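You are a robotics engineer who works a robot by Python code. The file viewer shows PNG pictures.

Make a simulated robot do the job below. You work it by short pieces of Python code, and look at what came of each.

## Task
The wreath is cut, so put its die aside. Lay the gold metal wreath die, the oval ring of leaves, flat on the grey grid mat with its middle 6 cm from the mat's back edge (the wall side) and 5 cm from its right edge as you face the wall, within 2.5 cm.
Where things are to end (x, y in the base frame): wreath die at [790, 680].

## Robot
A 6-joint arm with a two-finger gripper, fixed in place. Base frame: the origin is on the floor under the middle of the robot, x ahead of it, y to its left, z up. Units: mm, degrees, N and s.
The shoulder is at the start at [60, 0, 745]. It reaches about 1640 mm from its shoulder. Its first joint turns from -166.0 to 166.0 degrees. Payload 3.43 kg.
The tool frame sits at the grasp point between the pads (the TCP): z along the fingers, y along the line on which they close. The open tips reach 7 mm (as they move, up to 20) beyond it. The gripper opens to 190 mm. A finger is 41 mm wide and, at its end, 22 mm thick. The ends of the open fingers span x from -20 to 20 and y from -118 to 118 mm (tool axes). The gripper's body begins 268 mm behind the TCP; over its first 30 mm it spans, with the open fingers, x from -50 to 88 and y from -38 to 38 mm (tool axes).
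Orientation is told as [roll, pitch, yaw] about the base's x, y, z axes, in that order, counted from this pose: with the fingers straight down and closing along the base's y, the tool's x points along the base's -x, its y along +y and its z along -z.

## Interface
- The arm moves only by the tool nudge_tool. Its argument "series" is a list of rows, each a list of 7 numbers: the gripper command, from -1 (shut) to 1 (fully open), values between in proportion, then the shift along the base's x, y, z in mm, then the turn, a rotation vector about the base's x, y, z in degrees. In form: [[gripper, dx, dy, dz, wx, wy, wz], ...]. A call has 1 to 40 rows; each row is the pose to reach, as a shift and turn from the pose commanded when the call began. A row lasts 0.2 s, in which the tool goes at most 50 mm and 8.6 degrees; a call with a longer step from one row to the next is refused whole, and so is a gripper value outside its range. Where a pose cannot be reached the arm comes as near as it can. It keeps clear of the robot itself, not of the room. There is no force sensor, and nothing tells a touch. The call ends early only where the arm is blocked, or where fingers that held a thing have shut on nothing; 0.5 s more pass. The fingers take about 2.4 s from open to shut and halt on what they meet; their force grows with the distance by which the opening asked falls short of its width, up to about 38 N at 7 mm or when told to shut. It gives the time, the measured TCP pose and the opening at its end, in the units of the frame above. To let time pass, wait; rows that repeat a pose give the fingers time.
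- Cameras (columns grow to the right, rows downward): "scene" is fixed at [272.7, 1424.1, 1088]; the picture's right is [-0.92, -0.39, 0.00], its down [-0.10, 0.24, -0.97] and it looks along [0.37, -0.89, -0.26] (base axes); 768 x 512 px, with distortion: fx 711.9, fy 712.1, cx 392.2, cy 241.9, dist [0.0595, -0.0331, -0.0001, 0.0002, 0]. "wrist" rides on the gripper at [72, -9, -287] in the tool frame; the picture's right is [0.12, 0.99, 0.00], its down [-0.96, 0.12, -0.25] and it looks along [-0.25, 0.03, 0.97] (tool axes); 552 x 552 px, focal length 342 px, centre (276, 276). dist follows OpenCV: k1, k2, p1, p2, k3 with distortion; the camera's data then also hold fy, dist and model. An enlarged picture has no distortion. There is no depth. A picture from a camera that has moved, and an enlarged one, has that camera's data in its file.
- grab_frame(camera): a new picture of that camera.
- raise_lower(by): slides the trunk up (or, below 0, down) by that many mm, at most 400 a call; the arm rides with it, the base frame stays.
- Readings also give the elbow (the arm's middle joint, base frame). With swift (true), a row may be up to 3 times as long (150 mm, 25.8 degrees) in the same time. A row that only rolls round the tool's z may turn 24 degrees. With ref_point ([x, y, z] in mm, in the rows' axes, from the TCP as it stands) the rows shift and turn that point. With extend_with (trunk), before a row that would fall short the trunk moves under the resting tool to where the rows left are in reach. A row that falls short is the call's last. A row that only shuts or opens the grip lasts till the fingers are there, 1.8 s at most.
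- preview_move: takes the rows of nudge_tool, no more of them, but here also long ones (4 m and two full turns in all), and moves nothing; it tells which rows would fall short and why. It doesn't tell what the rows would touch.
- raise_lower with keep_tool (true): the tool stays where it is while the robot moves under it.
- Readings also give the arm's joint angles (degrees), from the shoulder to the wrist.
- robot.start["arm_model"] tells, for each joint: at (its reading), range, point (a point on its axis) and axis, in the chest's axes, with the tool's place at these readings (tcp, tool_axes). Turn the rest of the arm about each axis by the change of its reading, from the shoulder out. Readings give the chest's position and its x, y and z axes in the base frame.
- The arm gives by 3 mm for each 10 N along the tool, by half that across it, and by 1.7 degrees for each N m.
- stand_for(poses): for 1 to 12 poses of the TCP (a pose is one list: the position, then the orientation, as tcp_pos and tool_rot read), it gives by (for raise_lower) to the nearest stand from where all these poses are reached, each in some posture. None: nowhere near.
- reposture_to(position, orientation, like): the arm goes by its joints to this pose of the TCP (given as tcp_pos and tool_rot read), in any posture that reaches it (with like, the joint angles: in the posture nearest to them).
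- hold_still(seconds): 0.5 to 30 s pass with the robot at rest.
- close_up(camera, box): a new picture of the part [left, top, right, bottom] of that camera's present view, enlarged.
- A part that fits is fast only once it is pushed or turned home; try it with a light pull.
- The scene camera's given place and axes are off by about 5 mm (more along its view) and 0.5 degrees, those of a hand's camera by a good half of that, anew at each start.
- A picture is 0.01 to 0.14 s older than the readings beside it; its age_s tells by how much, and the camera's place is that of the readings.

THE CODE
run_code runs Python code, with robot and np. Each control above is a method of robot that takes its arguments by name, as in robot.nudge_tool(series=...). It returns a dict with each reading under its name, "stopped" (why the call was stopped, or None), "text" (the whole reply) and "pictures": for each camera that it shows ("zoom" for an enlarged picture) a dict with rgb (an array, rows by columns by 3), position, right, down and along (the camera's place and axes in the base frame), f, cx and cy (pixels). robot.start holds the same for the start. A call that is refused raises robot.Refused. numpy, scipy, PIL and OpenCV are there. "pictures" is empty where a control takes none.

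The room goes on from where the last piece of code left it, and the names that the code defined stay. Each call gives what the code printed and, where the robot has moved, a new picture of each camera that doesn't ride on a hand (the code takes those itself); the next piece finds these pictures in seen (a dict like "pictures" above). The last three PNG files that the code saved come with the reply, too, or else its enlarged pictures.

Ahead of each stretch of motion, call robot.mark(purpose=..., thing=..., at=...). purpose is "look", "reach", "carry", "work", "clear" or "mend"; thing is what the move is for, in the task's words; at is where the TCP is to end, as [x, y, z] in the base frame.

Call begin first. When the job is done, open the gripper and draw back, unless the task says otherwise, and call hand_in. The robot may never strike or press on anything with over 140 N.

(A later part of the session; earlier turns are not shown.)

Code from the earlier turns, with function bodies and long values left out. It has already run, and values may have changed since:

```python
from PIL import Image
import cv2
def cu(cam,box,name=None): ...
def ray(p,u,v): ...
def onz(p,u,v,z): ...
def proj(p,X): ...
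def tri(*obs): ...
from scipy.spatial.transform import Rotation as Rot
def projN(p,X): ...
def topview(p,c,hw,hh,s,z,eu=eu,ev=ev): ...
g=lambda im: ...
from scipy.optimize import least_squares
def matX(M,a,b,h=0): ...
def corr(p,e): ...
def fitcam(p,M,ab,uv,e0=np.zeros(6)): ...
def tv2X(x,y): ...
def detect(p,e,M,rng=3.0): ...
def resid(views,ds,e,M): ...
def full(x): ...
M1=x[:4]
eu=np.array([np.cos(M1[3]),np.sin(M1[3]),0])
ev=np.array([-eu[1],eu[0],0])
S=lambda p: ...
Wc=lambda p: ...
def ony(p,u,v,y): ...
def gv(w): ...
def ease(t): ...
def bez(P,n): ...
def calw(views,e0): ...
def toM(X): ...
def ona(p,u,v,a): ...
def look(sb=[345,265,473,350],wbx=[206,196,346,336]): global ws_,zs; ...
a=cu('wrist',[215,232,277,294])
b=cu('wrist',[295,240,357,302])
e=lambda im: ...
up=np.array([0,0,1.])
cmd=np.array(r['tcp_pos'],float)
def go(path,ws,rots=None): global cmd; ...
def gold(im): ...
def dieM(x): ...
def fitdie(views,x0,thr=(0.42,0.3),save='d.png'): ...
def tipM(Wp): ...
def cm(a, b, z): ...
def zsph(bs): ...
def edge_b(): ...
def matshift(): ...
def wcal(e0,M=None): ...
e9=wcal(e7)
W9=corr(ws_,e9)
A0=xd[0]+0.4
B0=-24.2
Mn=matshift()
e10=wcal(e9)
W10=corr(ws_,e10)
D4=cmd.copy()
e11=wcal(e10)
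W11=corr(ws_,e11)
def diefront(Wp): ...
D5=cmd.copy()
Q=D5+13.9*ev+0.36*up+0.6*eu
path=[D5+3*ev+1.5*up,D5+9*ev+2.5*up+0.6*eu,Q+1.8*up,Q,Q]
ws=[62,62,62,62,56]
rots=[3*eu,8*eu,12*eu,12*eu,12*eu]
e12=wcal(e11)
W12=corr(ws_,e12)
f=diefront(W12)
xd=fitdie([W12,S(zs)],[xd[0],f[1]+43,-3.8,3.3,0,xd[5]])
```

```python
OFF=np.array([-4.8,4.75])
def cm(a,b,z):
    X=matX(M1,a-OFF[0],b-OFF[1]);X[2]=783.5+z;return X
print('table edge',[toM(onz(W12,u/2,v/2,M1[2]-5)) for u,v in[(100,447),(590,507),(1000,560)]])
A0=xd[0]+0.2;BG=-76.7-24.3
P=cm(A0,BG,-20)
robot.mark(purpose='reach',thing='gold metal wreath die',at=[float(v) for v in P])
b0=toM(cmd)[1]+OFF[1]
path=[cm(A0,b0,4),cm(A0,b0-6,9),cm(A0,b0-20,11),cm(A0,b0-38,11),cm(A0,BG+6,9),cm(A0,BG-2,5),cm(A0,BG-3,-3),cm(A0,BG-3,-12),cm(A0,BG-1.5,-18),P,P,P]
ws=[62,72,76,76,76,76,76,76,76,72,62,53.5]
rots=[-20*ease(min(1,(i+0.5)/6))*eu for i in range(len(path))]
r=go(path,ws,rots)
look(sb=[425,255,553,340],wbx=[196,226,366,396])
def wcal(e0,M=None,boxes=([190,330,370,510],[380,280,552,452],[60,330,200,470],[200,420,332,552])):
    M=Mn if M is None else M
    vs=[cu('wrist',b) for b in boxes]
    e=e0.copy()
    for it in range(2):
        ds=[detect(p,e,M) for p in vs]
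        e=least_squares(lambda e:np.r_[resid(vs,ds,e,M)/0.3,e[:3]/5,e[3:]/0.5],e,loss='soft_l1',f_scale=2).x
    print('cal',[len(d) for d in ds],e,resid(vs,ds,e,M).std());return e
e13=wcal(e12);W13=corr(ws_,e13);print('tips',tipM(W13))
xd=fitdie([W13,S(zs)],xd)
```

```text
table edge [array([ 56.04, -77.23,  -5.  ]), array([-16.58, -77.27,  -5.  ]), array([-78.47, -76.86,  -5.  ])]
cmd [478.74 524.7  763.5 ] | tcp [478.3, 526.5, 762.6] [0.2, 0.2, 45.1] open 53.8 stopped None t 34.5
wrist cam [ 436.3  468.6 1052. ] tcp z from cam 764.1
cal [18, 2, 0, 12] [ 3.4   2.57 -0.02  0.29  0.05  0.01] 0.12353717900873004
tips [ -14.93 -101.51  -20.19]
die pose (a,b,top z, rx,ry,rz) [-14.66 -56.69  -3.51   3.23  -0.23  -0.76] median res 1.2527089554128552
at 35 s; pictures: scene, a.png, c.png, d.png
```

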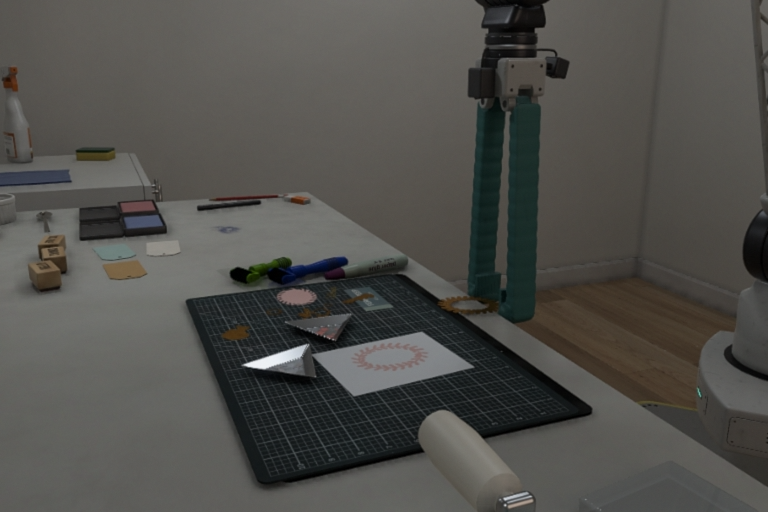

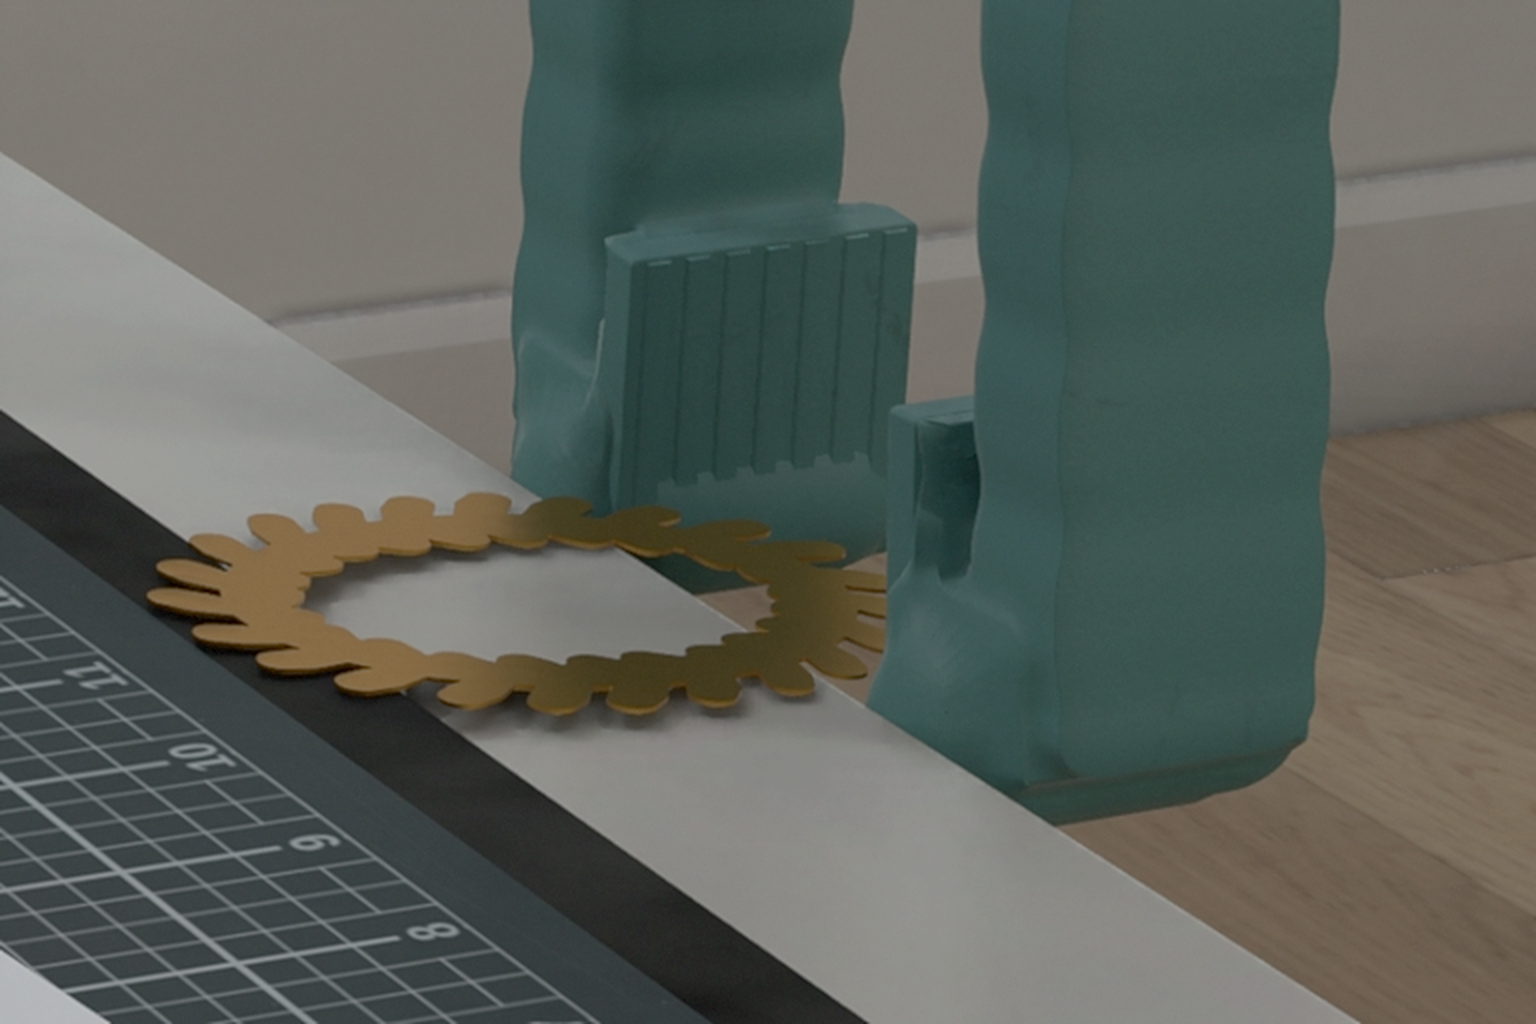

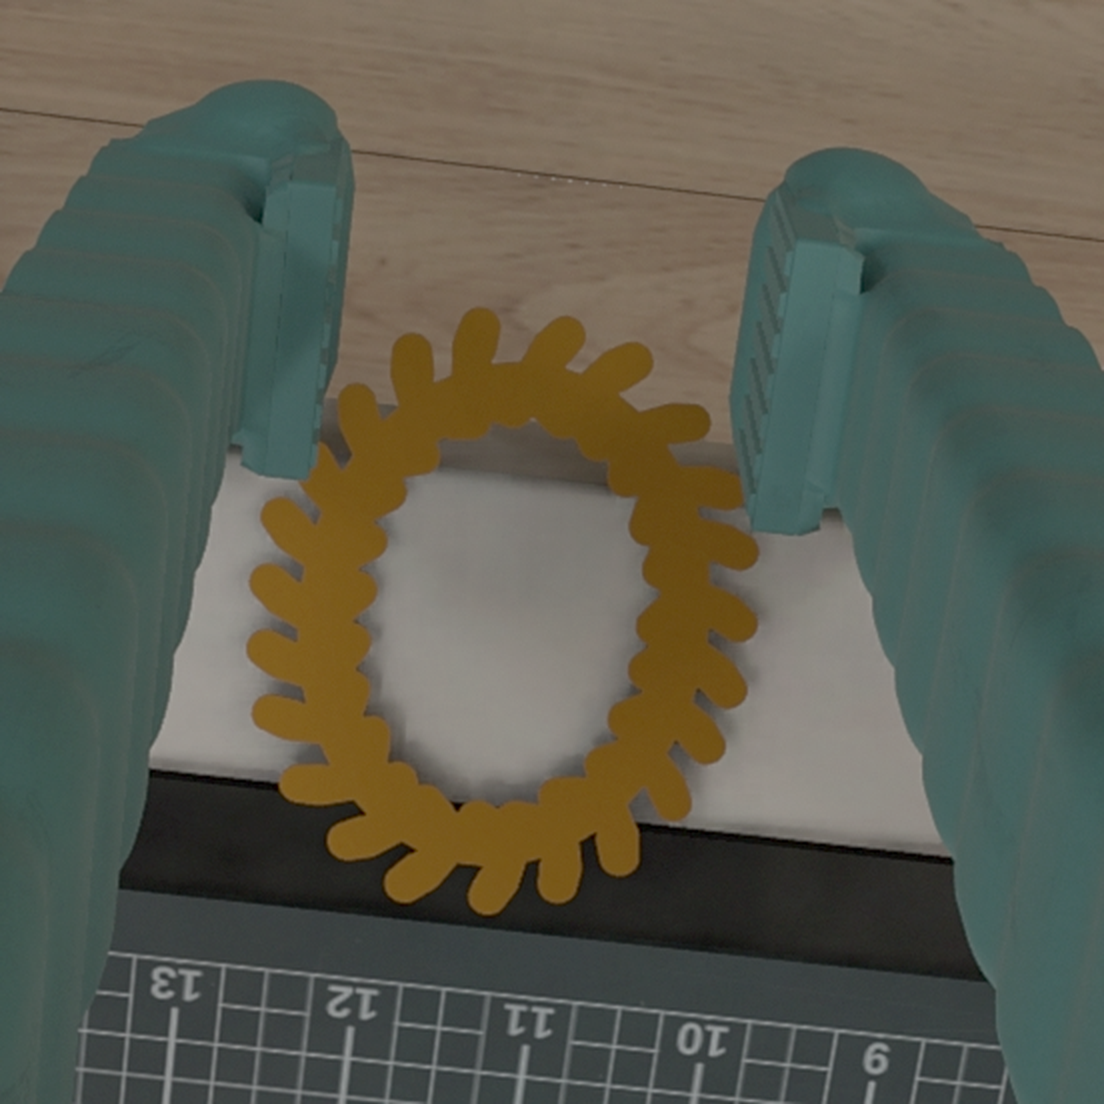

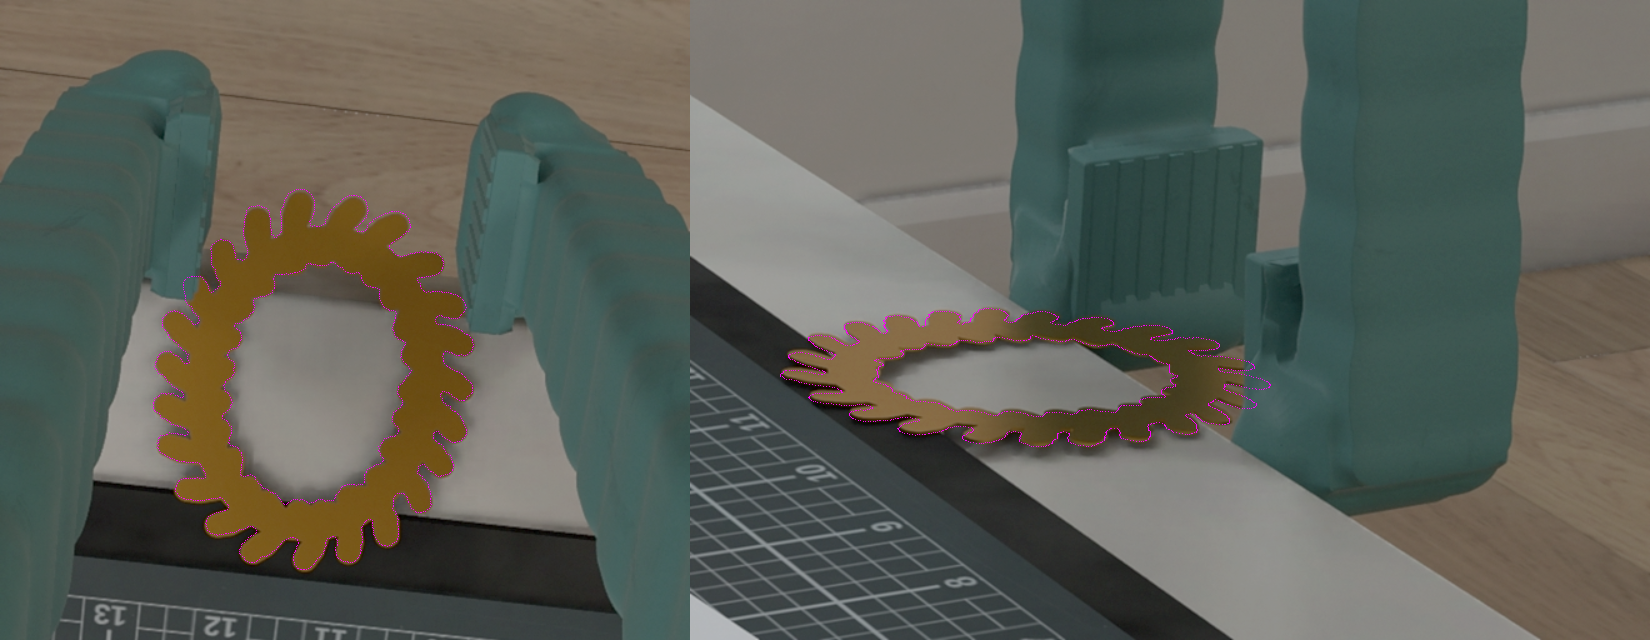

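```python
import matplotlib; matplotlib.use('Agg'); import matplotlib.pyplot as plt
from scipy.spatial import ConvexHull
a=cu('wrist',[222,265,272,315]);b=cu('wrist',[285,272,335,322])
Image.fromarray(np.hstack([g(a['rgb']),g(b['rgb'])])).resize((1656,828),Image.LANCZOS).save('a.png')
def plotst(ax,x,fa,fb,op):
    P=dieM(x);ax.plot(P[:,0],P[:,1],'.',ms=1);h=ConvexHull(P[:,:2]);v=np.r_[h.vertices,h.vertices[0]];ax.plot(P[v,0],P[v,1],'k',lw=.5)
    for s in(-1,1):
        f=fa+s*(op+2.4)/2
        ax.plot([f+s*6,f,f,f+s*6],[fb-18.5,fb-18.5,fb+18.5,fb+18.5],'g');ax.plot([f,f],[fb+18.5,fb+20.5],'r')
        t=np.linspace(0,2*np.pi,60);ax.plot(fa+s*((op+1.8)/2+11)+10.3*np.cos(t),fb+12.5+10.3*np.sin(t),'g',lw=.5)
    ax.axhline(-77,c='grey');ax.set_aspect('equal');ax.set_xlim(-70,40);ax.set_ylim(-110,-45);ax.grid(alpha=.3)
fig,ax=plt.subplots(2,1,figsize=(11,13))
plotst(ax[0],np.array([-15.44,-58.47,-3.56,3.21,-.47,.31]),-14.93,-101.5,57)
plotst(ax[1],xd,-14.93,-101.5,53.8)
plt.tight_layout();plt.savefig('b.png',dpi=90)
```

```text
Traceback (most recent call last):
  File "code32", line 2, in <module>
    import matplotlib; matplotlib.use('Agg'); import matplotlib.pyplot as plt
    ^^^^^^^^^^^^^^^^^
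ModuleNotFoundError: No module named 'matplotlib'
at 35 s; pictures: none, as the robot has not moved
```

```python
from scipy.spatial import ConvexHull
a=cu('wrist',[222,265,272,315]);b=cu('wrist',[285,272,335,322])
Image.fromarray(np.hstack([g(a['rgb']),g(b['rgb'])])).resize((1656,828),Image.LANCZOS).save('a.png')
def plotst(x,fa,fb,op,rad=10.3):
    im=np.full((650,1100,3),255,np.uint8);T=lambda a,b:(int((a+70)*10),int((-45-b)*10))
    P=dieM(x)
    for p in P: cv2.circle(im,T(p[0],p[1]),1,(200,120,0),-1)
    h=ConvexHull(P[:,:2]);cv2.polylines(im,[np.array([T(*P[i,:2]) for i in h.vertices])],True,(0,0,0),1)
    for s in(-1,1):
        f=fa+s*(op+2.4)/2
        cv2.rectangle(im,T(f,fb-18.5),T(f+s*6,fb+18.5),(0,150,0),2);cv2.line(im,T(f,fb+18.5),T(f,fb+20.5),(255,0,0),2)
        cv2.circle(im,T(fa+s*((op+1.8)/2+11),fb+12.5),int(rad*10),(0,150,0),1)
    cv2.line(im,T(-70,-77),T(40,-77),(120,120,120),1);return im
Image.fromarray(np.vstack([plotst(np.array([-15.44,-58.47,-3.56,3.21,-.47,.31]),-14.93,-101.5,57),plotst(xd,-14.93,-101.5,53.8)])).save('b.png')
```

```text
at 35 s; pictures: a.png, b.png
```

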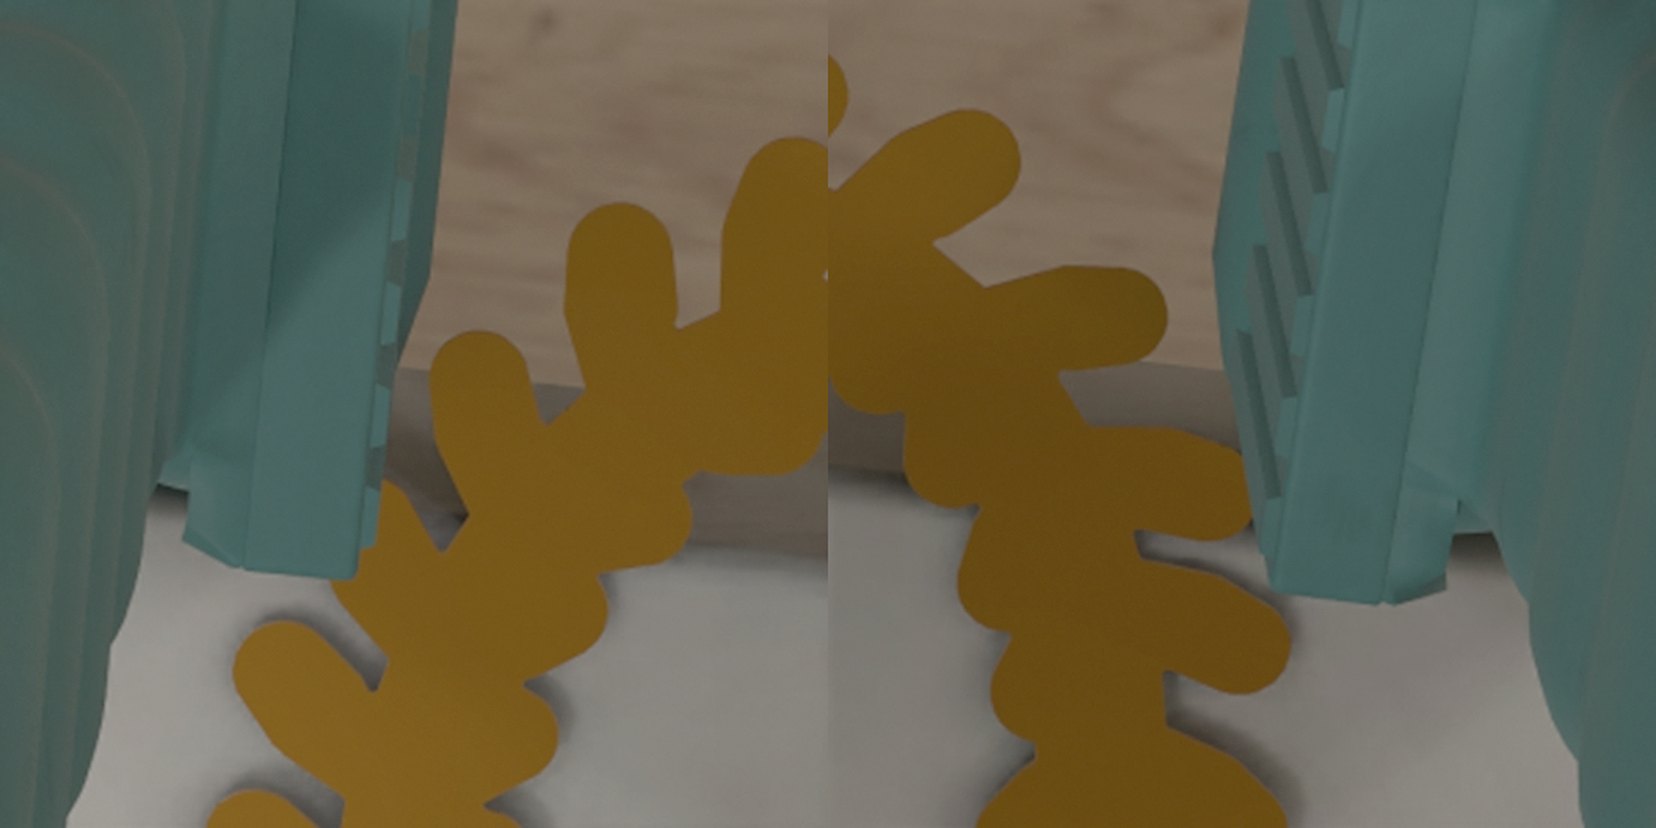

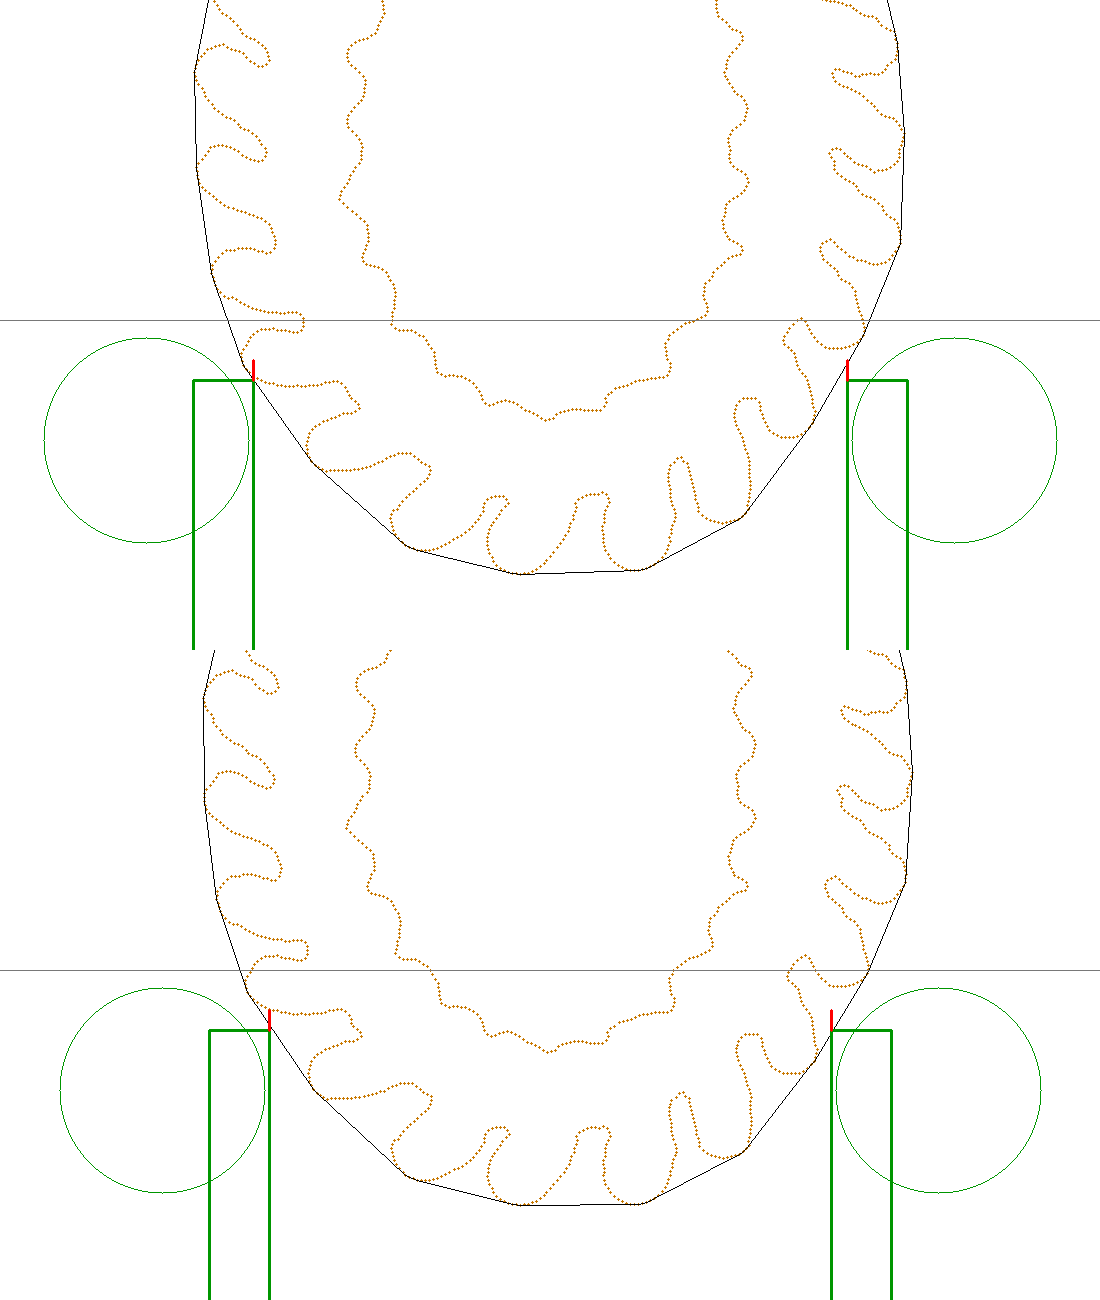

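```python
Rb=np.diag([-1.,1,-1])
R0=Rot.from_euler('xyz',[0.2,0.2,45.1],degrees=True).as_matrix()@Rb
zt=(eu+ev)/np.sqrt(2);yt=-up;xt=np.cross(yt,zt);R1=np.stack([xt,yt,zt],1)
rv=Rot.from_matrix(R1@R0.T).as_rotvec(degrees=True);print(rv,np.linalg.norm(rv))
def ct(a,b,z):
    X=cm(a,b,0);X[2]=764.8+z;return X
GR=ct(-16.2,-104.6,-1.4); PRE=GR-26*zt
def trap(n,k=2):
    w=np.minimum(1,np.minimum(np.arange(1,n+1),np.arange(n,0,-1))/(k+1));return np.cumsum(w)/w.sum()
fr=np.r_[0,0,trap(14)]
key=np.array([cmd,ct(-15,-105,-1.4),ct(-16,-116,-1.4),ct(-18,-128,-1.4),ct(-22,-136,-1.4),ct(-36,-140,-1.4),ct(-40,-131,-1.4),PRE])
from scipy.interpolate import PchipInterpolator
path=list(PchipInterpolator([0,1,2,3,4,9,13,16],key)(np.arange(1,17)))
ws=[54,54,54,50,44,38,34]+[34]*9
rots=[f*rv for f in fr]
# clearance of the finger ends and the gripper body from the die tip (b=-101) and table edge (b=-77)
for p,w,q in zip(path,ws,rots):
    R=Rot.from_rotvec(q,degrees=True).as_matrix()@R0
    tb=max(toM(p+R@np.array([sx*12.5,sy*(w/2+12),8]))[1] for sx in(-1,1) for sy in(-1,1))+OFF[1]+12.5
    bb=[toM(p+R@np.array([sx,sy*45,-268])) for sx in(-55,100) for sy in(-1,1)];k=np.argmax([q[1] for q in bb])
    print(round(tb,1),bb[k])
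rows=[[float(v) for v in (gv(w),*(p-cmd),*q)] for p,w,q in zip(path,ws,rots)]
rows2=rows+[[float(v) for v in (gv(34),*(GR-cmd),*rv)]]
print(robot.preview_move(series=rows2)['text'])
am=robot.start['arm_model']
def fk(q):
    T=np.eye(4);pts=[]
    for i in range(7):
        ax=np.array(am['axis'][i]);pt=np.array(am['point'][i]);pts.append((T@np.r_[pt,1])[:3]+[0,0,744.4])
        if np.linalg.norm(ax)==0: continue
        R=Rot.from_rotvec(ax/np.linalg.norm(ax)*(q[i]-am['at'][i]),degrees=True).as_matrix();A=np.eye(4);A[:3,:3]=R;A[:3,3]=pt-R@pt;T=T@A
    return (T@np.r_[am['tcp'],1])[:3]+[0,0,744.4],T[:3,:3]@np.array(am['tool_axes']).T,pts
def ik(p,R,q0):
    def f(q):
        a,B,_=fk(q);return np.r_[a-p,300*Rot.from_matrix(B@R.T).as_rotvec(),q[2]]
    return least_squares(f,q0).x
q=np.array(r['joint angles'],float)
for p,w in zip(path+[GR],rots+[rv]):
    q=ik(p,Rot.from_rotvec(w,degrees=True).as_matrix()@R0,q);print(q,fk(q)[2][3],fk(q)[2][5])
```

```text
[-34.97 -85.25  35.28] 98.6627669088681
-80.0 [ 35.73 -53.81 264.77]
-91.0 [ 34.73 -64.81 264.77]
-102.2 [ 20.71 -80.74 267.34]
-108.8 [ -7.37 -97.34 270.79]
-109.8 [ -46.47 -114.53  271.65]
-110.4 [ -84.61 -132.45  267.34]
-110.4 [-120.8  -150.86  257.94]
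-109.6 [-154.06 -169.45  243.66]
-108.3 [-183.47 -187.91  224.77]
-106.5 [-208.92 -205.71  201.68]
-104.3 [-230.28 -222.66  174.85]
-102.4 [-246.74 -238.94  144.84]
-101.2 [-257.58 -254.77  112.26]
-100.3 [-262.27 -269.22   77.78]
-98.5 [-261.25 -276.57   54.09]
-96.0 [-258.18 -278.35   42.12]
would fall short: row 6, 7, 8, 9, 10, 11, 12, 13, 14, 15, 16, 17 (row 6: the arm would meet the robot's body; short by 2.0 mm and 3.0 degrees; another posture of the arm reaches the last pose; with extend_with the robot looks for a place from which the rows are in reach)
[-51.29  13.77   0.   109.6    0.26  56.81   6.04] [ 194.14  167.26 1420.46] [ 478.11  521.59 1178.4 ]
[-51.48  12.98   0.   110.75   0.26  56.45   6.23] [ 187.81  160.44 1423.33] [ 469.64  514.51 1178.4 ]
[-53.37  11.79  -0.   112.51  -2.74  55.25   8.84] [ 173.97  153.16 1427.47] [ 442.55  514.34 1178.07]
[-57.09  10.73  -0.   114.41  -9.04  53.76  14.33] [ 156.9   149.63 1430.87] [ 399.44  524.4  1174.93]
[-62.39  10.23  -0.   116.51 -18.92  52.71  22.84] [ 139.86  152.6  1432.41] [ 343.38  541.65 1164.09]
[-67.63  10.36  -0.   118.71 -28.93  52.9   31.69] [ 126.14  160.65 1432.03] [ 289.    556.25 1146.1 ]
[-72.64  11.12   0.   121.01 -38.56  54.28  40.35] [ 114.54  174.51 1429.67] [ 237.48  567.69 1121.32]
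[-77.27  12.49  -0.   123.41 -47.46  56.68  48.44] [ 103.87  194.34 1425.08] [ 190.    575.49 1090.28]
[-81.4   14.46   0.   125.92 -55.48  59.86  55.79] [  93.23  219.93 1417.85] [ 147.64  579.3  1053.6 ]
[-84.97  17.01   0.   128.48 -62.6   63.68  62.44] [  82.08  251.24 1407.27] [ 111.05  579.48 1012.05]
[-87.96  20.14   0.   131.06 -68.85  68.01  68.46] [  70.2   287.82 1392.51] [ 80.55 576.19 966.47]
[-90.33  23.79   0.   133.7  -74.33  72.8   74.03] [  58.01  328.65 1372.86] [ 56.68 568.86 917.8 ]
[-92.08  27.92  -0.   136.41 -79.11  78.03  79.32] [  46.4   372.87 1347.51] [ 39.8  556.97 867.04]
[-93.08  32.56  -0.   139.14 -83.27  83.73  84.44] [  37.32  420.04 1315.36] [ 30.89 540.97 815.24]
[-93.15  35.94   0.   140.89 -85.86  87.85  87.77] [  35.03  452.85 1289.59] [ 30.94 528.69 780.65]
[-92.79  37.7   -0.   141.75 -87.3   90.02  89.44] [  37.01  469.56 1275.34] [ 34.52 522.01 763.46]
[-89.94  37.7    0.   141.82 -90.15  90.    89.5 ] [  60.4   470.07 1275.4 ] [ 60.52 522.05 763.46]
at 35 s; pictures: scene
```

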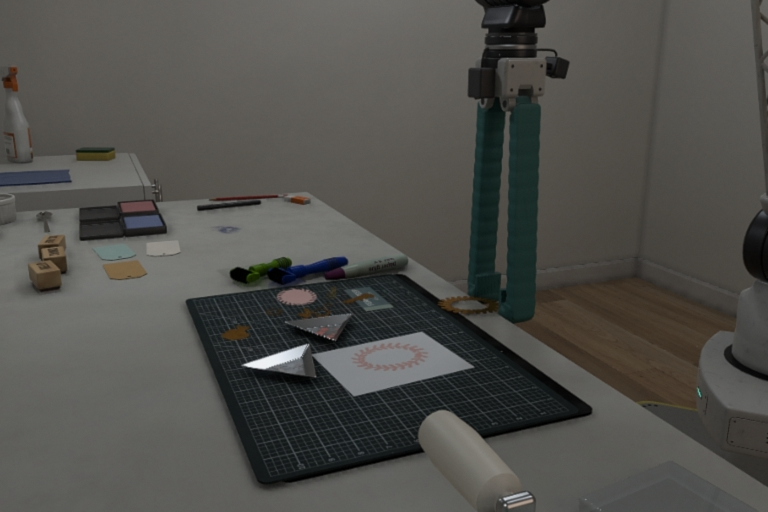

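```python
q0=np.array(r['joint angles'],float);print(r['text'])
p0,Rq0,_=fk(q0)
def jrows(qs,w=54):
    out=[]
    for q in qs:
        p,R,_=fk(q);out.append([float(v) for v in (gv(w),*(p-p0),*Rot.from_matrix(R@Rq0.T).as_rotvec(degrees=True))])
    return out
def test(dq,n=10):
    t=robot.preview_move(series=jrows([q0+np.array(dq)*(i+1)/n for i in range(n)]))['text'];print(dq,t[:260])
test([-50,0,0,0,0,0,0])
test([0,0,0,0,-90,0,0])
test([0,0,0,0,0,0,90])
test([0,-10,0,0,0,0,0])
test([0,25,0,33,0,-40,0])
test([0,0,0,33,0,0,0])
test([0,0,0,0,0,40,0])
test([-39,24,0,32,-90,33,84])
```

```text
time: 34.5
tcp_pos: [478.3, 526.5, 762.6]
tool_rot: [0.2, 0.2, 45.1]
opening: 53.8
joint angles: [-51.3, 14.1, 0.0, 109.1, 0.3, 57.0, 5.9]
elbow: [196.4, 168.5, 1419.2]
joints allow a turn about the tool's z of: [160.0, -170.0]
trunk travel left (down, up): [-120.0, 120.0]
chest position: [-0.3, 0.0, 744.4]
chest axes: [[1.0, 0.0, 0.0], [0.0, 1.0, -0.0003], [0.0, 0.0003, 1.0]]
[-50, 0, 0, 0, 0, 0, 0] would fall short: row 3, 4, 5, 6, 7, 8, 9, 10 (row 3: the arm would meet the robot's body; short by 10.0 mm and 1.0 degrees; no clear posture reaches the last pose from here; it does with the tool turned by [-23.0, 19.0, 0.0] degrees about the base axes; with 
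[0, 0, 0, 0, -90, 0, 0] every row is in reach
[0, 0, 0, 0, 0, 0, 90] every row is in reach
[0, -10, 0, 0, 0, 0, 0] every row is in reach
[0, 25, 0, 33, 0, -40, 0] every row is in reach
[0, 0, 0, 33, 0, 0, 0] every row is in reach
[0, 0, 0, 0, 0, 40, 0] every row is in reach
[-39, 24, 0, 32, -90, 33, 84] every row is in reach
at 35 s; pictures: scene
```

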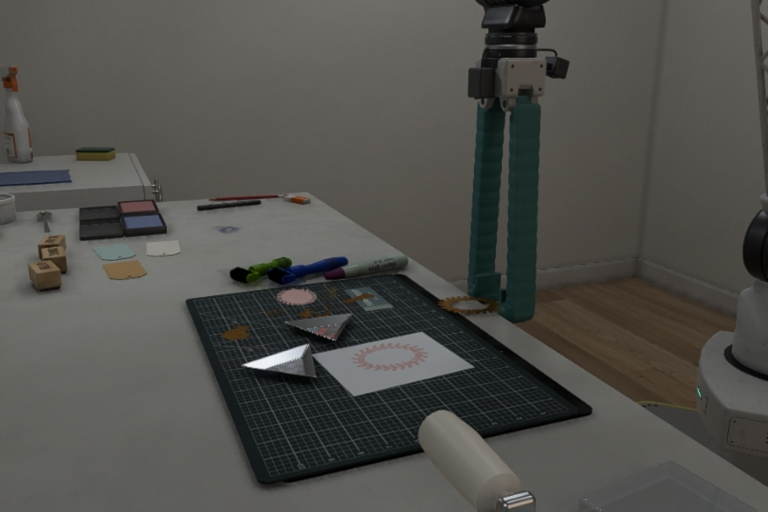

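```python
import re
for q2 in (8,11,14,16,18,20,22,25,28,32,36):
    q1s=np.arange(-54,-103,-2.0)
    qs=[np.r_[q0[0],q2,q0[2:]]]+[np.r_[a,q2,q0[2:]] for a in q1s]
    t=robot.preview_move(series=jrows(qs))['text']
    m=re.match(r'would fall short: row ([\d, ]+)',t)
    if m:
        ii=[int(s) for s in m.group(1).replace(',',' ').split()];print(q2,'blocked q1',[q1s[i-2] for i in ii][:1],len(ii),t[t.find('('):][:70])
    else: print(q2,t)
```

```text
8 blocked q1 [np.float64(-68.0)] 18 (row 9: the arm would meet the robot's body; short by 24.0 mm and 2.0 
11 blocked q1 [np.float64(-66.0)] 19 (row 8: the arm would meet the robot's body; short by 6.0 mm and 1.0 d
14 blocked q1 [np.float64(-66.0)] 19 (row 8: the arm would meet the robot's body; short by 6.0 mm and 1.0 d
16 blocked q1 [np.float64(-66.0)] 19 (row 8: the arm would meet the robot's body; short by 6.0 mm and 1.0 d
18 blocked q1 [np.float64(-68.0)] 18 (row 9: the arm would meet the robot's body; short by 26.0 mm and 2.0 
20 blocked q1 [np.float64(-72.0)] 16 (row 11: the arm would meet the robot's body; short by 9.0 mm and 1.0 
22 blocked q1 [np.float64(-78.0)] 13 (row 14: the arm would meet the robot's body; short by 22.0 mm and 2.0
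25 blocked q1 [np.float64(-86.0)] 9 (row 18: the arm would meet the robot's body; short by 20.0 mm and 2.0
28 blocked q1 [np.float64(-94.0)] 5 (row 22: the arm would meet the robot's body; short by 7.0 mm and 1.0 
32 blocked q1 [np.float64(-102.0)] 1 (row 26: the arm would meet the robot's body; short by 24.0 mm and 2.0
36 blocked q1 [np.float64(-102.0)] 1 (row 26: the arm would meet the robot's body; short by 5.0 mm and 0.0
at 35 s; pictures: scene
```

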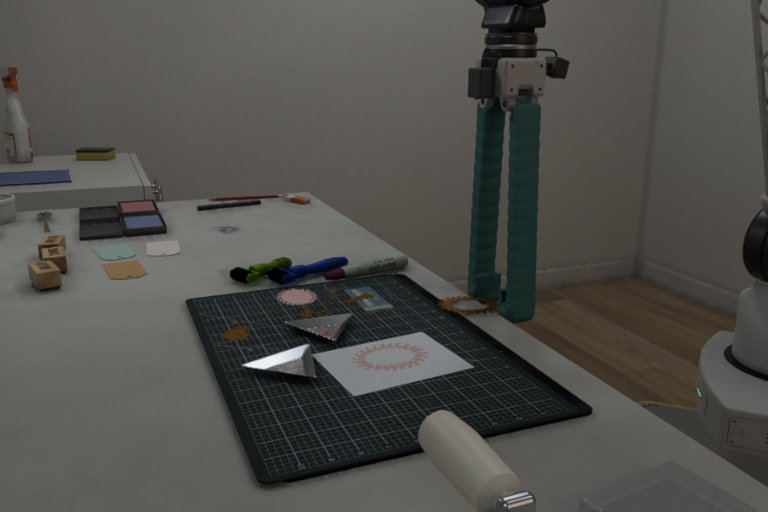

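```python
def q2min(q1): return np.interp(-q1,[60,64,65,71,76,84,93,100],[0,10,17,20,22,25,28,32])
def plan(c,du=0,n=16):
    fr=np.r_[0,0,trap(n)];N=len(fr)
    tt=np.linspace(0,1,200)[:,None];Q=2*tt*(1-tt)*np.array(c)+tt**2*rv
    RR=Rot.from_rotvec(Q,degrees=True);s=np.r_[0,np.cumsum((RR[1:]*RR[:-1].inv()).magnitude())]
    rots=np.stack([np.interp(fr*s[-1],s,Q[:,k]) for k in range(3)],1)
    key=np.array([cmd,ct(-15,-105,-1.4),ct(-16,-116,-1.4),ct(-18,-129,-1.4),ct(-23,-138,-1.4),ct(-36-du,-141,-1.4),ct(-40-du/2,-134,-1.4),PRE])
    path=PchipInterpolator([0,1,2,3,4,9,N-4,N],key)(np.arange(1,N+1))
    q=q0.copy();mg=[];cl=[];qs=[]
    for p,w in zip(path,rots):
        R=Rot.from_rotvec(w,degrees=True).as_matrix()@R0;q=ik(p,R,q);mg.append(q[1]-q2min(q[0]));qs.append(q)
        bb=np.array([toM(p+R@np.array([sx,sy*45,sz])) for sx in(-55,100) for sy in(-1,1) for sz in(-268,-460)]+[toM(p+R@np.array([sx*22,sy*42,sz])) for sx in(-1,1) for sy in(-1,1) for sz in(0,-130)])
        cl.append(np.min(np.maximum(-77-bb[:,1]-OFF[1],bb[:,2]+5)))
    return path,rots,np.degrees(s[-1]),min(mg),min(cl[2:-2]),np.array(qs)
for cu_ in(10,0,-10,-20):
  for du in (0,20):
    o=plan(-48*ev+cu_*eu+8*up,du);print(cu_,du,o[2:5])
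print(rv@eu,rv@ev)
```

```text
10 0 (np.float64(99.704118777092), np.float64(-7.125915874978407), np.float64(29.713388466105968))
10 20 (np.float64(99.704118777092), np.float64(-7.037304052297882), np.float64(29.713388466105968))
0 0 (np.float64(101.03631647858008), np.float64(-4.926310358848546), np.float64(29.697172125291885))
0 20 (np.float64(101.03631647858008), np.float64(-4.834311054962999), np.float64(29.697172125291885))
-10 0 (np.float64(103.3483443475414), np.float64(-2.58206230842433), np.float64(29.69098659872455))
-10 20 (np.float64(103.3483443475414), np.float64(-2.565612355728298), np.float64(29.69098659872455))
-20 0 (np.float64(106.57813181713874), np.float64(-0.13437575557579606), np.float64(29.69517512319625))
-20 20 (np.float64(106.57813181713874), np.float64(-0.1460908138501651), np.float64(29.69517512319625))
35.41341666719342 -85.06183820768987
at 35 s; pictures: none, as the robot has not moved
```

```python
for cv_,cu_ in((-48,-30),(-60,-25),(-60,-32),(-70,-25)):
    o=plan(cv_*ev+cu_*eu+8*up,0);print(cv_,cu_,o[2:5])
path,rots,L,mg,cl,qs=plan(-60*ev-28*eu+8*up,0);print(L,mg,cl)
ws=[54,54,54,50,44,38,34]+[34]*(len(path)-7)
for p,w,q,j in zip(path,ws,rots,qs):
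    R=Rot.from_rotvec(q,degrees=True).as_matrix()@R0
    tb=max(toM(p+R@np.array([sx*12.5,sy*(w/2+12),8]))[1] for sx in(-1,1) for sy in(-1,1))+OFF[1]+12.5
    print(round(tb,1),toM(p+R@[0,0,-268]),toM(p+R@[0,0,-415]),j)
rows=[[float(v) for v in (gv(w),*(p-cmd),*q)] for p,w,q in zip(path,ws,rots)]
Rt=Rot.from_rotvec(-18*eu,degrees=True).as_matrix()@R1;rt=Rot.from_matrix(Rt@R0.T).as_rotvec(degrees=True)
rows2=rows+[[float(v) for v in (gv(34),*(p-cmd),*q)] for p,q in[(GR,rv),(GR+70*up,rv),(ct(90,183,60),rt),(ct(90,183,28),rt)]]
print(robot.preview_move(series=rows2)['text'])
w=robot.grab_frame(camera='wrist')['pictures']['wrist'];Image.fromarray(g(w['rgb'])).resize((828,828),Image.LANCZOS).save('b.png')
```

```text
-48 -30 (np.float64(110.63061002816654), np.float64(1.593221582630406), np.float64(29.707017323655478))
-60 -25 (np.float64(110.34217600780283), np.float64(1.0981643398888679), np.float64(29.744454462436607))
-60 -32 (np.float64(113.36388044314609), np.float64(3.0814596976098265), np.float64(29.747678511924207))
-70 -25 (np.float64(112.30450285706443), np.float64(0.9288214155696544), np.float64(29.77126485859327))
111.59784212686533 1.6629995702283011 29.745619671617064
-80.0 [  -9.26 -108.81  265.12] [  -8.75 -108.3   412.11] [-51.29  13.77   0.   109.6    0.26  56.81   6.04]
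-91.0 [ -10.26 -119.81  265.12] [  -9.75 -119.3   412.11] [-51.48  12.98   0.   110.75   0.26  56.45   6.23]
-103.9 [ -23.51 -127.75  264.85] [ -29.17 -124.45  411.71] [-53.22  12.81  -0.   111.06  -2.37  57.74   9.08]
-112.7 [ -51.28 -127.64  262.64] [ -69.43 -119.35  408.28] [-56.59  13.8   -0.   110.04  -7.21  60.97  14.2 ]
-114.5 [ -88.89 -119.52  255.19] [-125.94 -105.45  396.75] [-60.93  16.19  -0.   107.9  -13.7   66.02  20.2 ]
-115.0 [-126.13 -114.96  243.07] [-181.9   -97.67  377.98] [-65.06  18.69  -0.   106.36 -19.59  70.7   25.15]
-114.4 [-161.74 -115.12  226.79] [-235.46  -97.69  352.76] [-68.97  21.14   0.   105.6  -25.19  74.76  29.41]
-112.8 [-194.21 -120.95  207.1 ] [-284.46 -106.89  322.27] [-72.67  23.36   0.   105.8  -30.74  77.96  33.33]
-110.6 [-221.9  -132.89  184.98] [-326.51 -125.83  288.02] [-76.16  25.25  -0.   107.09 -36.4   80.2   37.24]
-108.2 [-243.83 -150.65  161.48] [-359.9  -153.99  251.63] [-79.46  26.77  -0.   109.45 -42.21  81.53  41.46]
-106.0 [-259.54 -173.15  137.49] [-383.68 -189.59  214.48] [-82.56  27.97  -0.   112.74 -48.18  82.17  46.2 ]
-104.1 [-268.6  -198.8   113.56] [-397.25 -230.11  177.43] [-85.41  28.98  -0.   116.78 -54.31  82.42  51.61]
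-102.7 [-271.1  -225.94   89.9 ] [-400.75 -272.97  140.79] [-87.96  29.97  -0.   121.35 -60.6   82.63  57.75]
-101.9 [-267.4  -253.18   66.5 ] [-394.76 -315.94  104.56] [-90.16  31.13   0.   126.28 -67.03  83.15  64.63]
-101.3 [-257.58 -278.77   43.28] [-379.69 -356.61   68.59] [-91.87  32.66  -0.   131.43 -73.62  84.31  72.25]
-100.3 [-242.   -301.41   20.15] [-356.19 -393.11   32.78] [-92.94  34.78  -0.   136.65 -80.29  86.47  80.56]
-98.6 [-228.16 -313.52    4.78] [-335.76 -413.58    8.99] [-93.09  36.62  -0.   140.08 -84.84  88.65  86.44]
-96.0 [-219.29 -317.24   -2.88] [-323.23 -421.18   -2.88] [-92.79  37.7    0.   141.75 -87.3   90.02  89.44]
every row is in reach
at 35 s; pictures: scene, b.png
```

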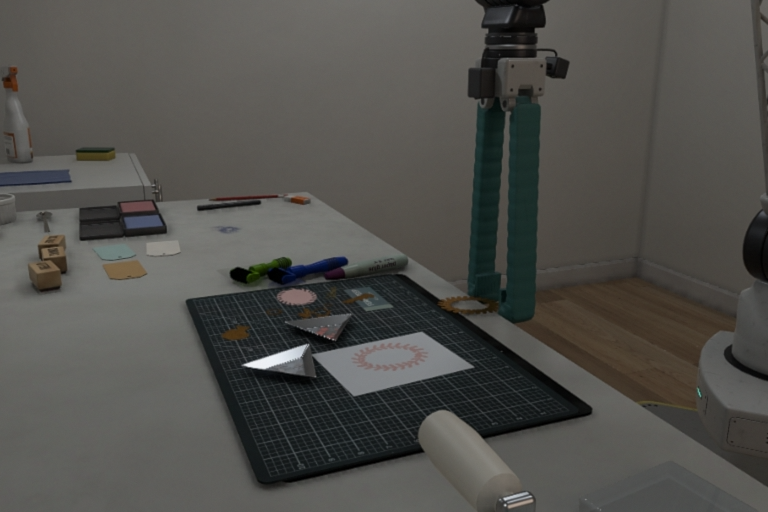

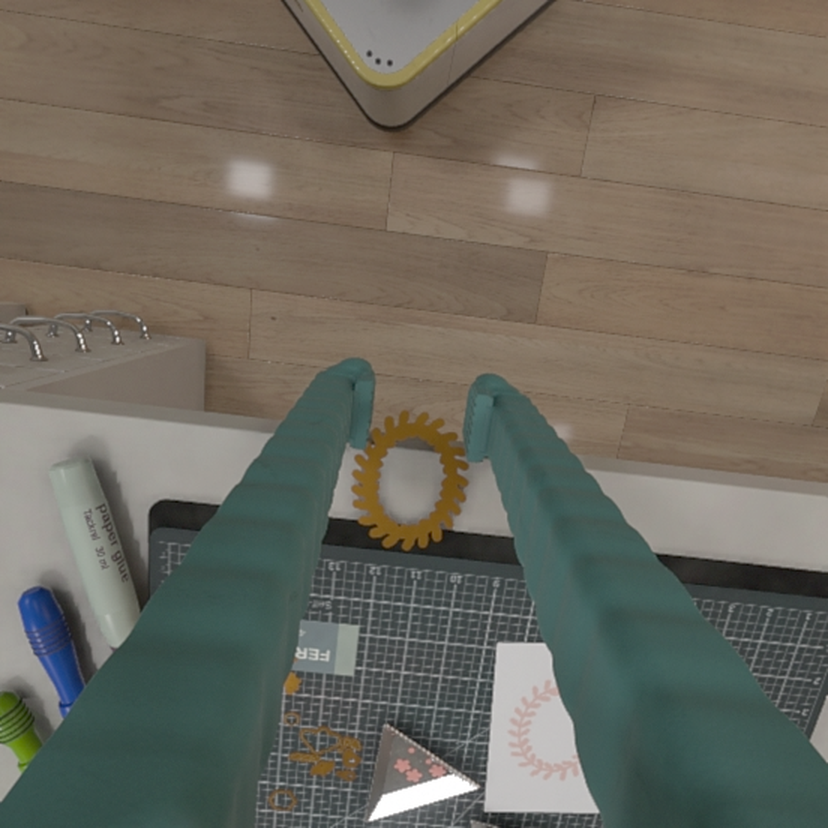

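```python
D6=cmd.copy()
robot.mark(purpose='work',thing='gold metal wreath die',at=[float(v) for v in D6-11*ev])
r=go([D6-s*ev for s in(2,6,9.5,11)],[53.5]*4)
look(sb=[425,255,553,340],wbx=[196,226,366,396])
e14=wcal(e13);W14=corr(ws_,e14);print('tips',tipM(W14));print(diefront(W14))
```

```text
cmd [470.98 516.91 763.5 ] | tcp [471.1, 517.4, 764.3] [0.2, 0.2, 45.1] open 53.8 stopped None t 35.6
wrist cam [ 429.   460.8 1051.5] tcp z from cam 763.6
cal [17, 2, 0, 14] [ 2.73  2.52  0.62  0.3   0.06 -0.  ] 0.12651670016279187
tips [ -15.09 -112.44  -19.99]
[ -5.07 -99.45  -6.  ]
at 36 s; pictures: scene, a.png, c.png
```

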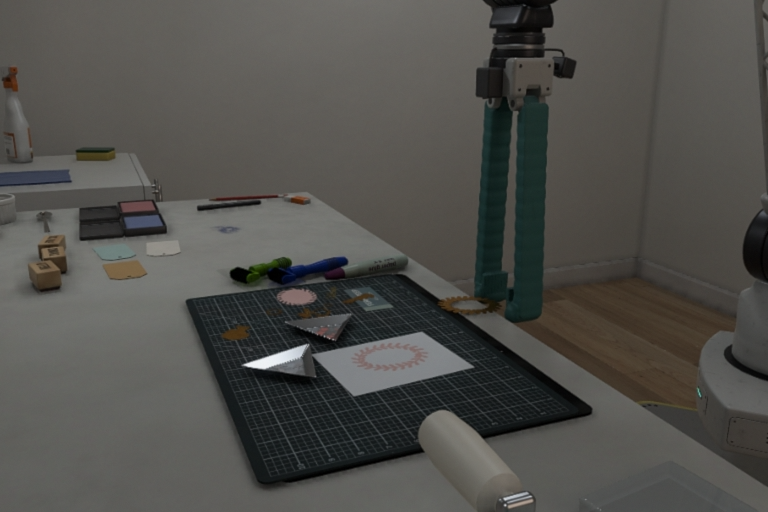

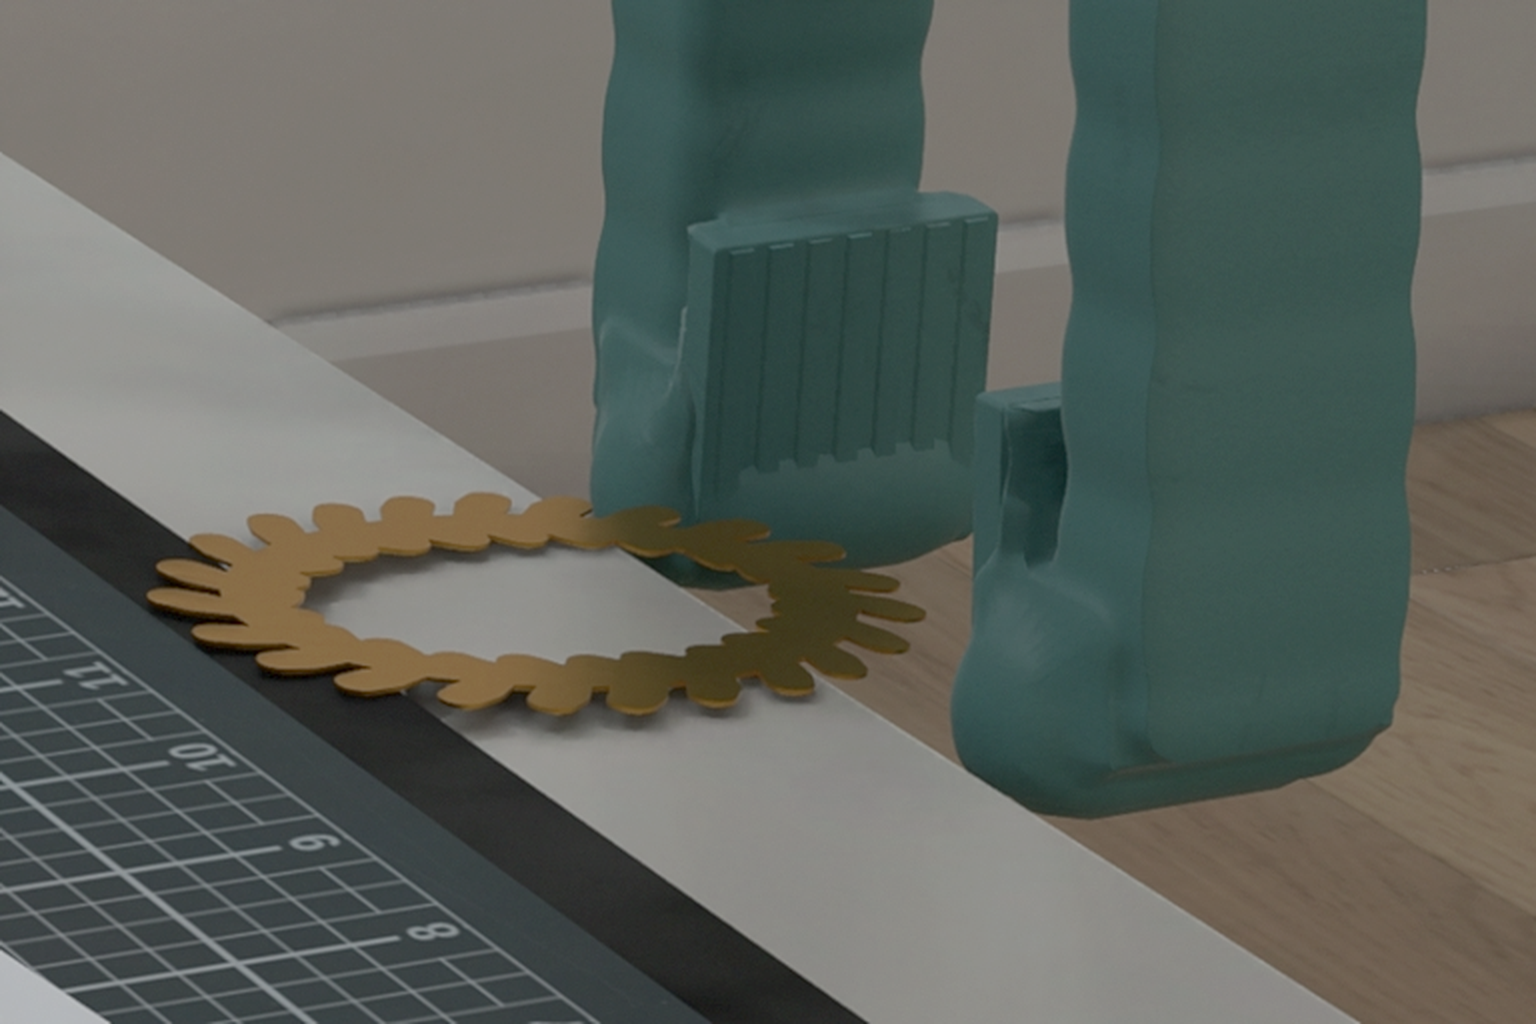

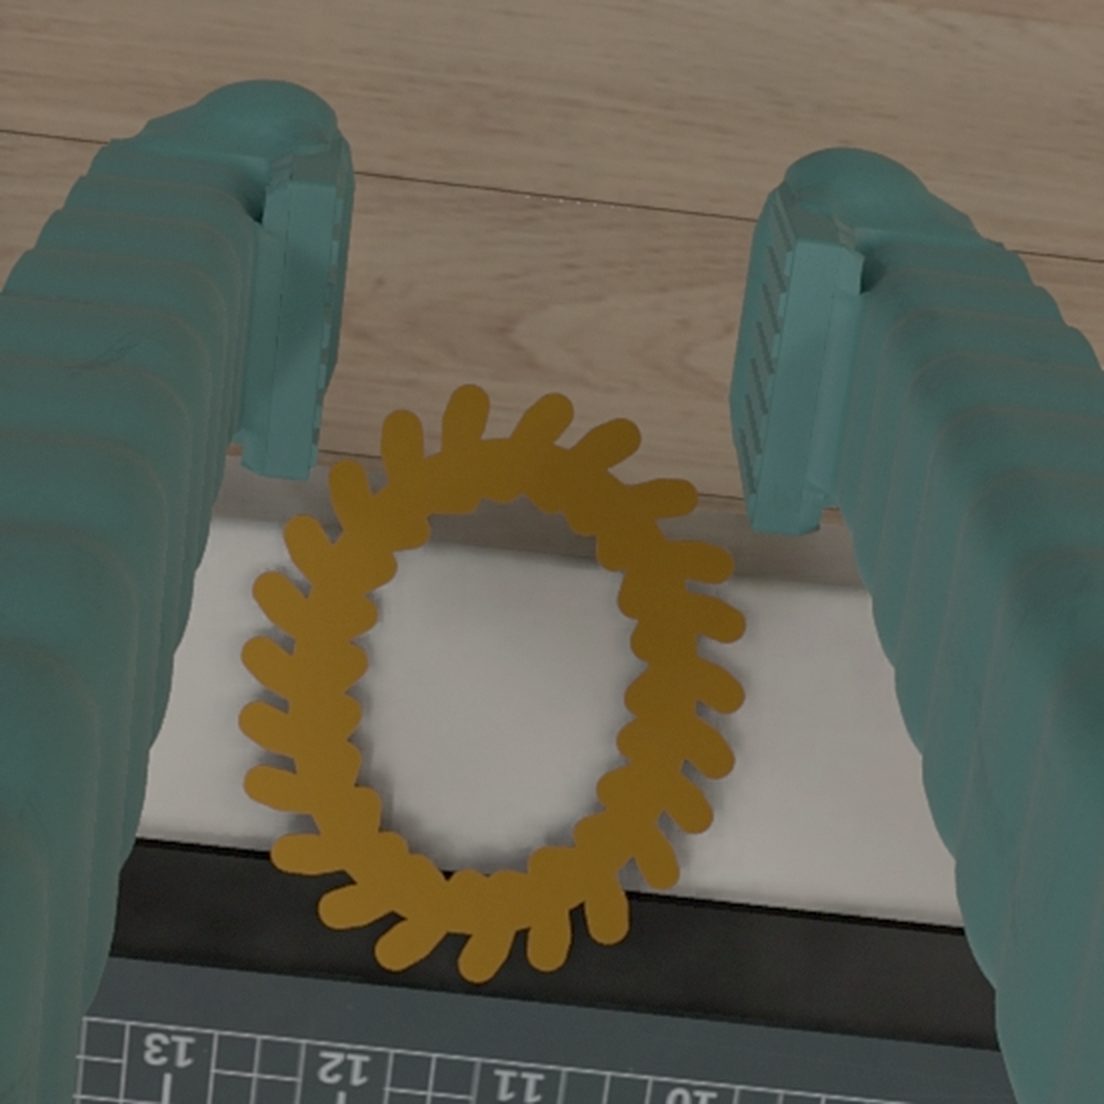

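```python
path2=list(path[1:]);path2[0]=ct(-16,-119,-1.4);path2[1]=ct(-18,-131,-1.4)
robot.mark(purpose='reach',thing='gold metal wreath die',at=[float(v) for v in GR])
r=go(path2,ws[1:],list(rots[1:]));print(r['joint angles'])
look(sb=[425,250,585,357],wbx=[196,176,376,356])
```

```text
cmd [449.52 522.79 763.4 ] | tcp [448.9, 524.1, 763.6] [-90.0, -0.1, 90.0] open 33.7 stopped None t 39.6
[-92.8, 37.6, 0.0, 141.7, -87.3, 90.0, 89.4]
wrist cam [162.7 451.4 772.6] tcp z from cam 484.70000000000005
at 40 s; pictures: scene, a.png, c.png
```

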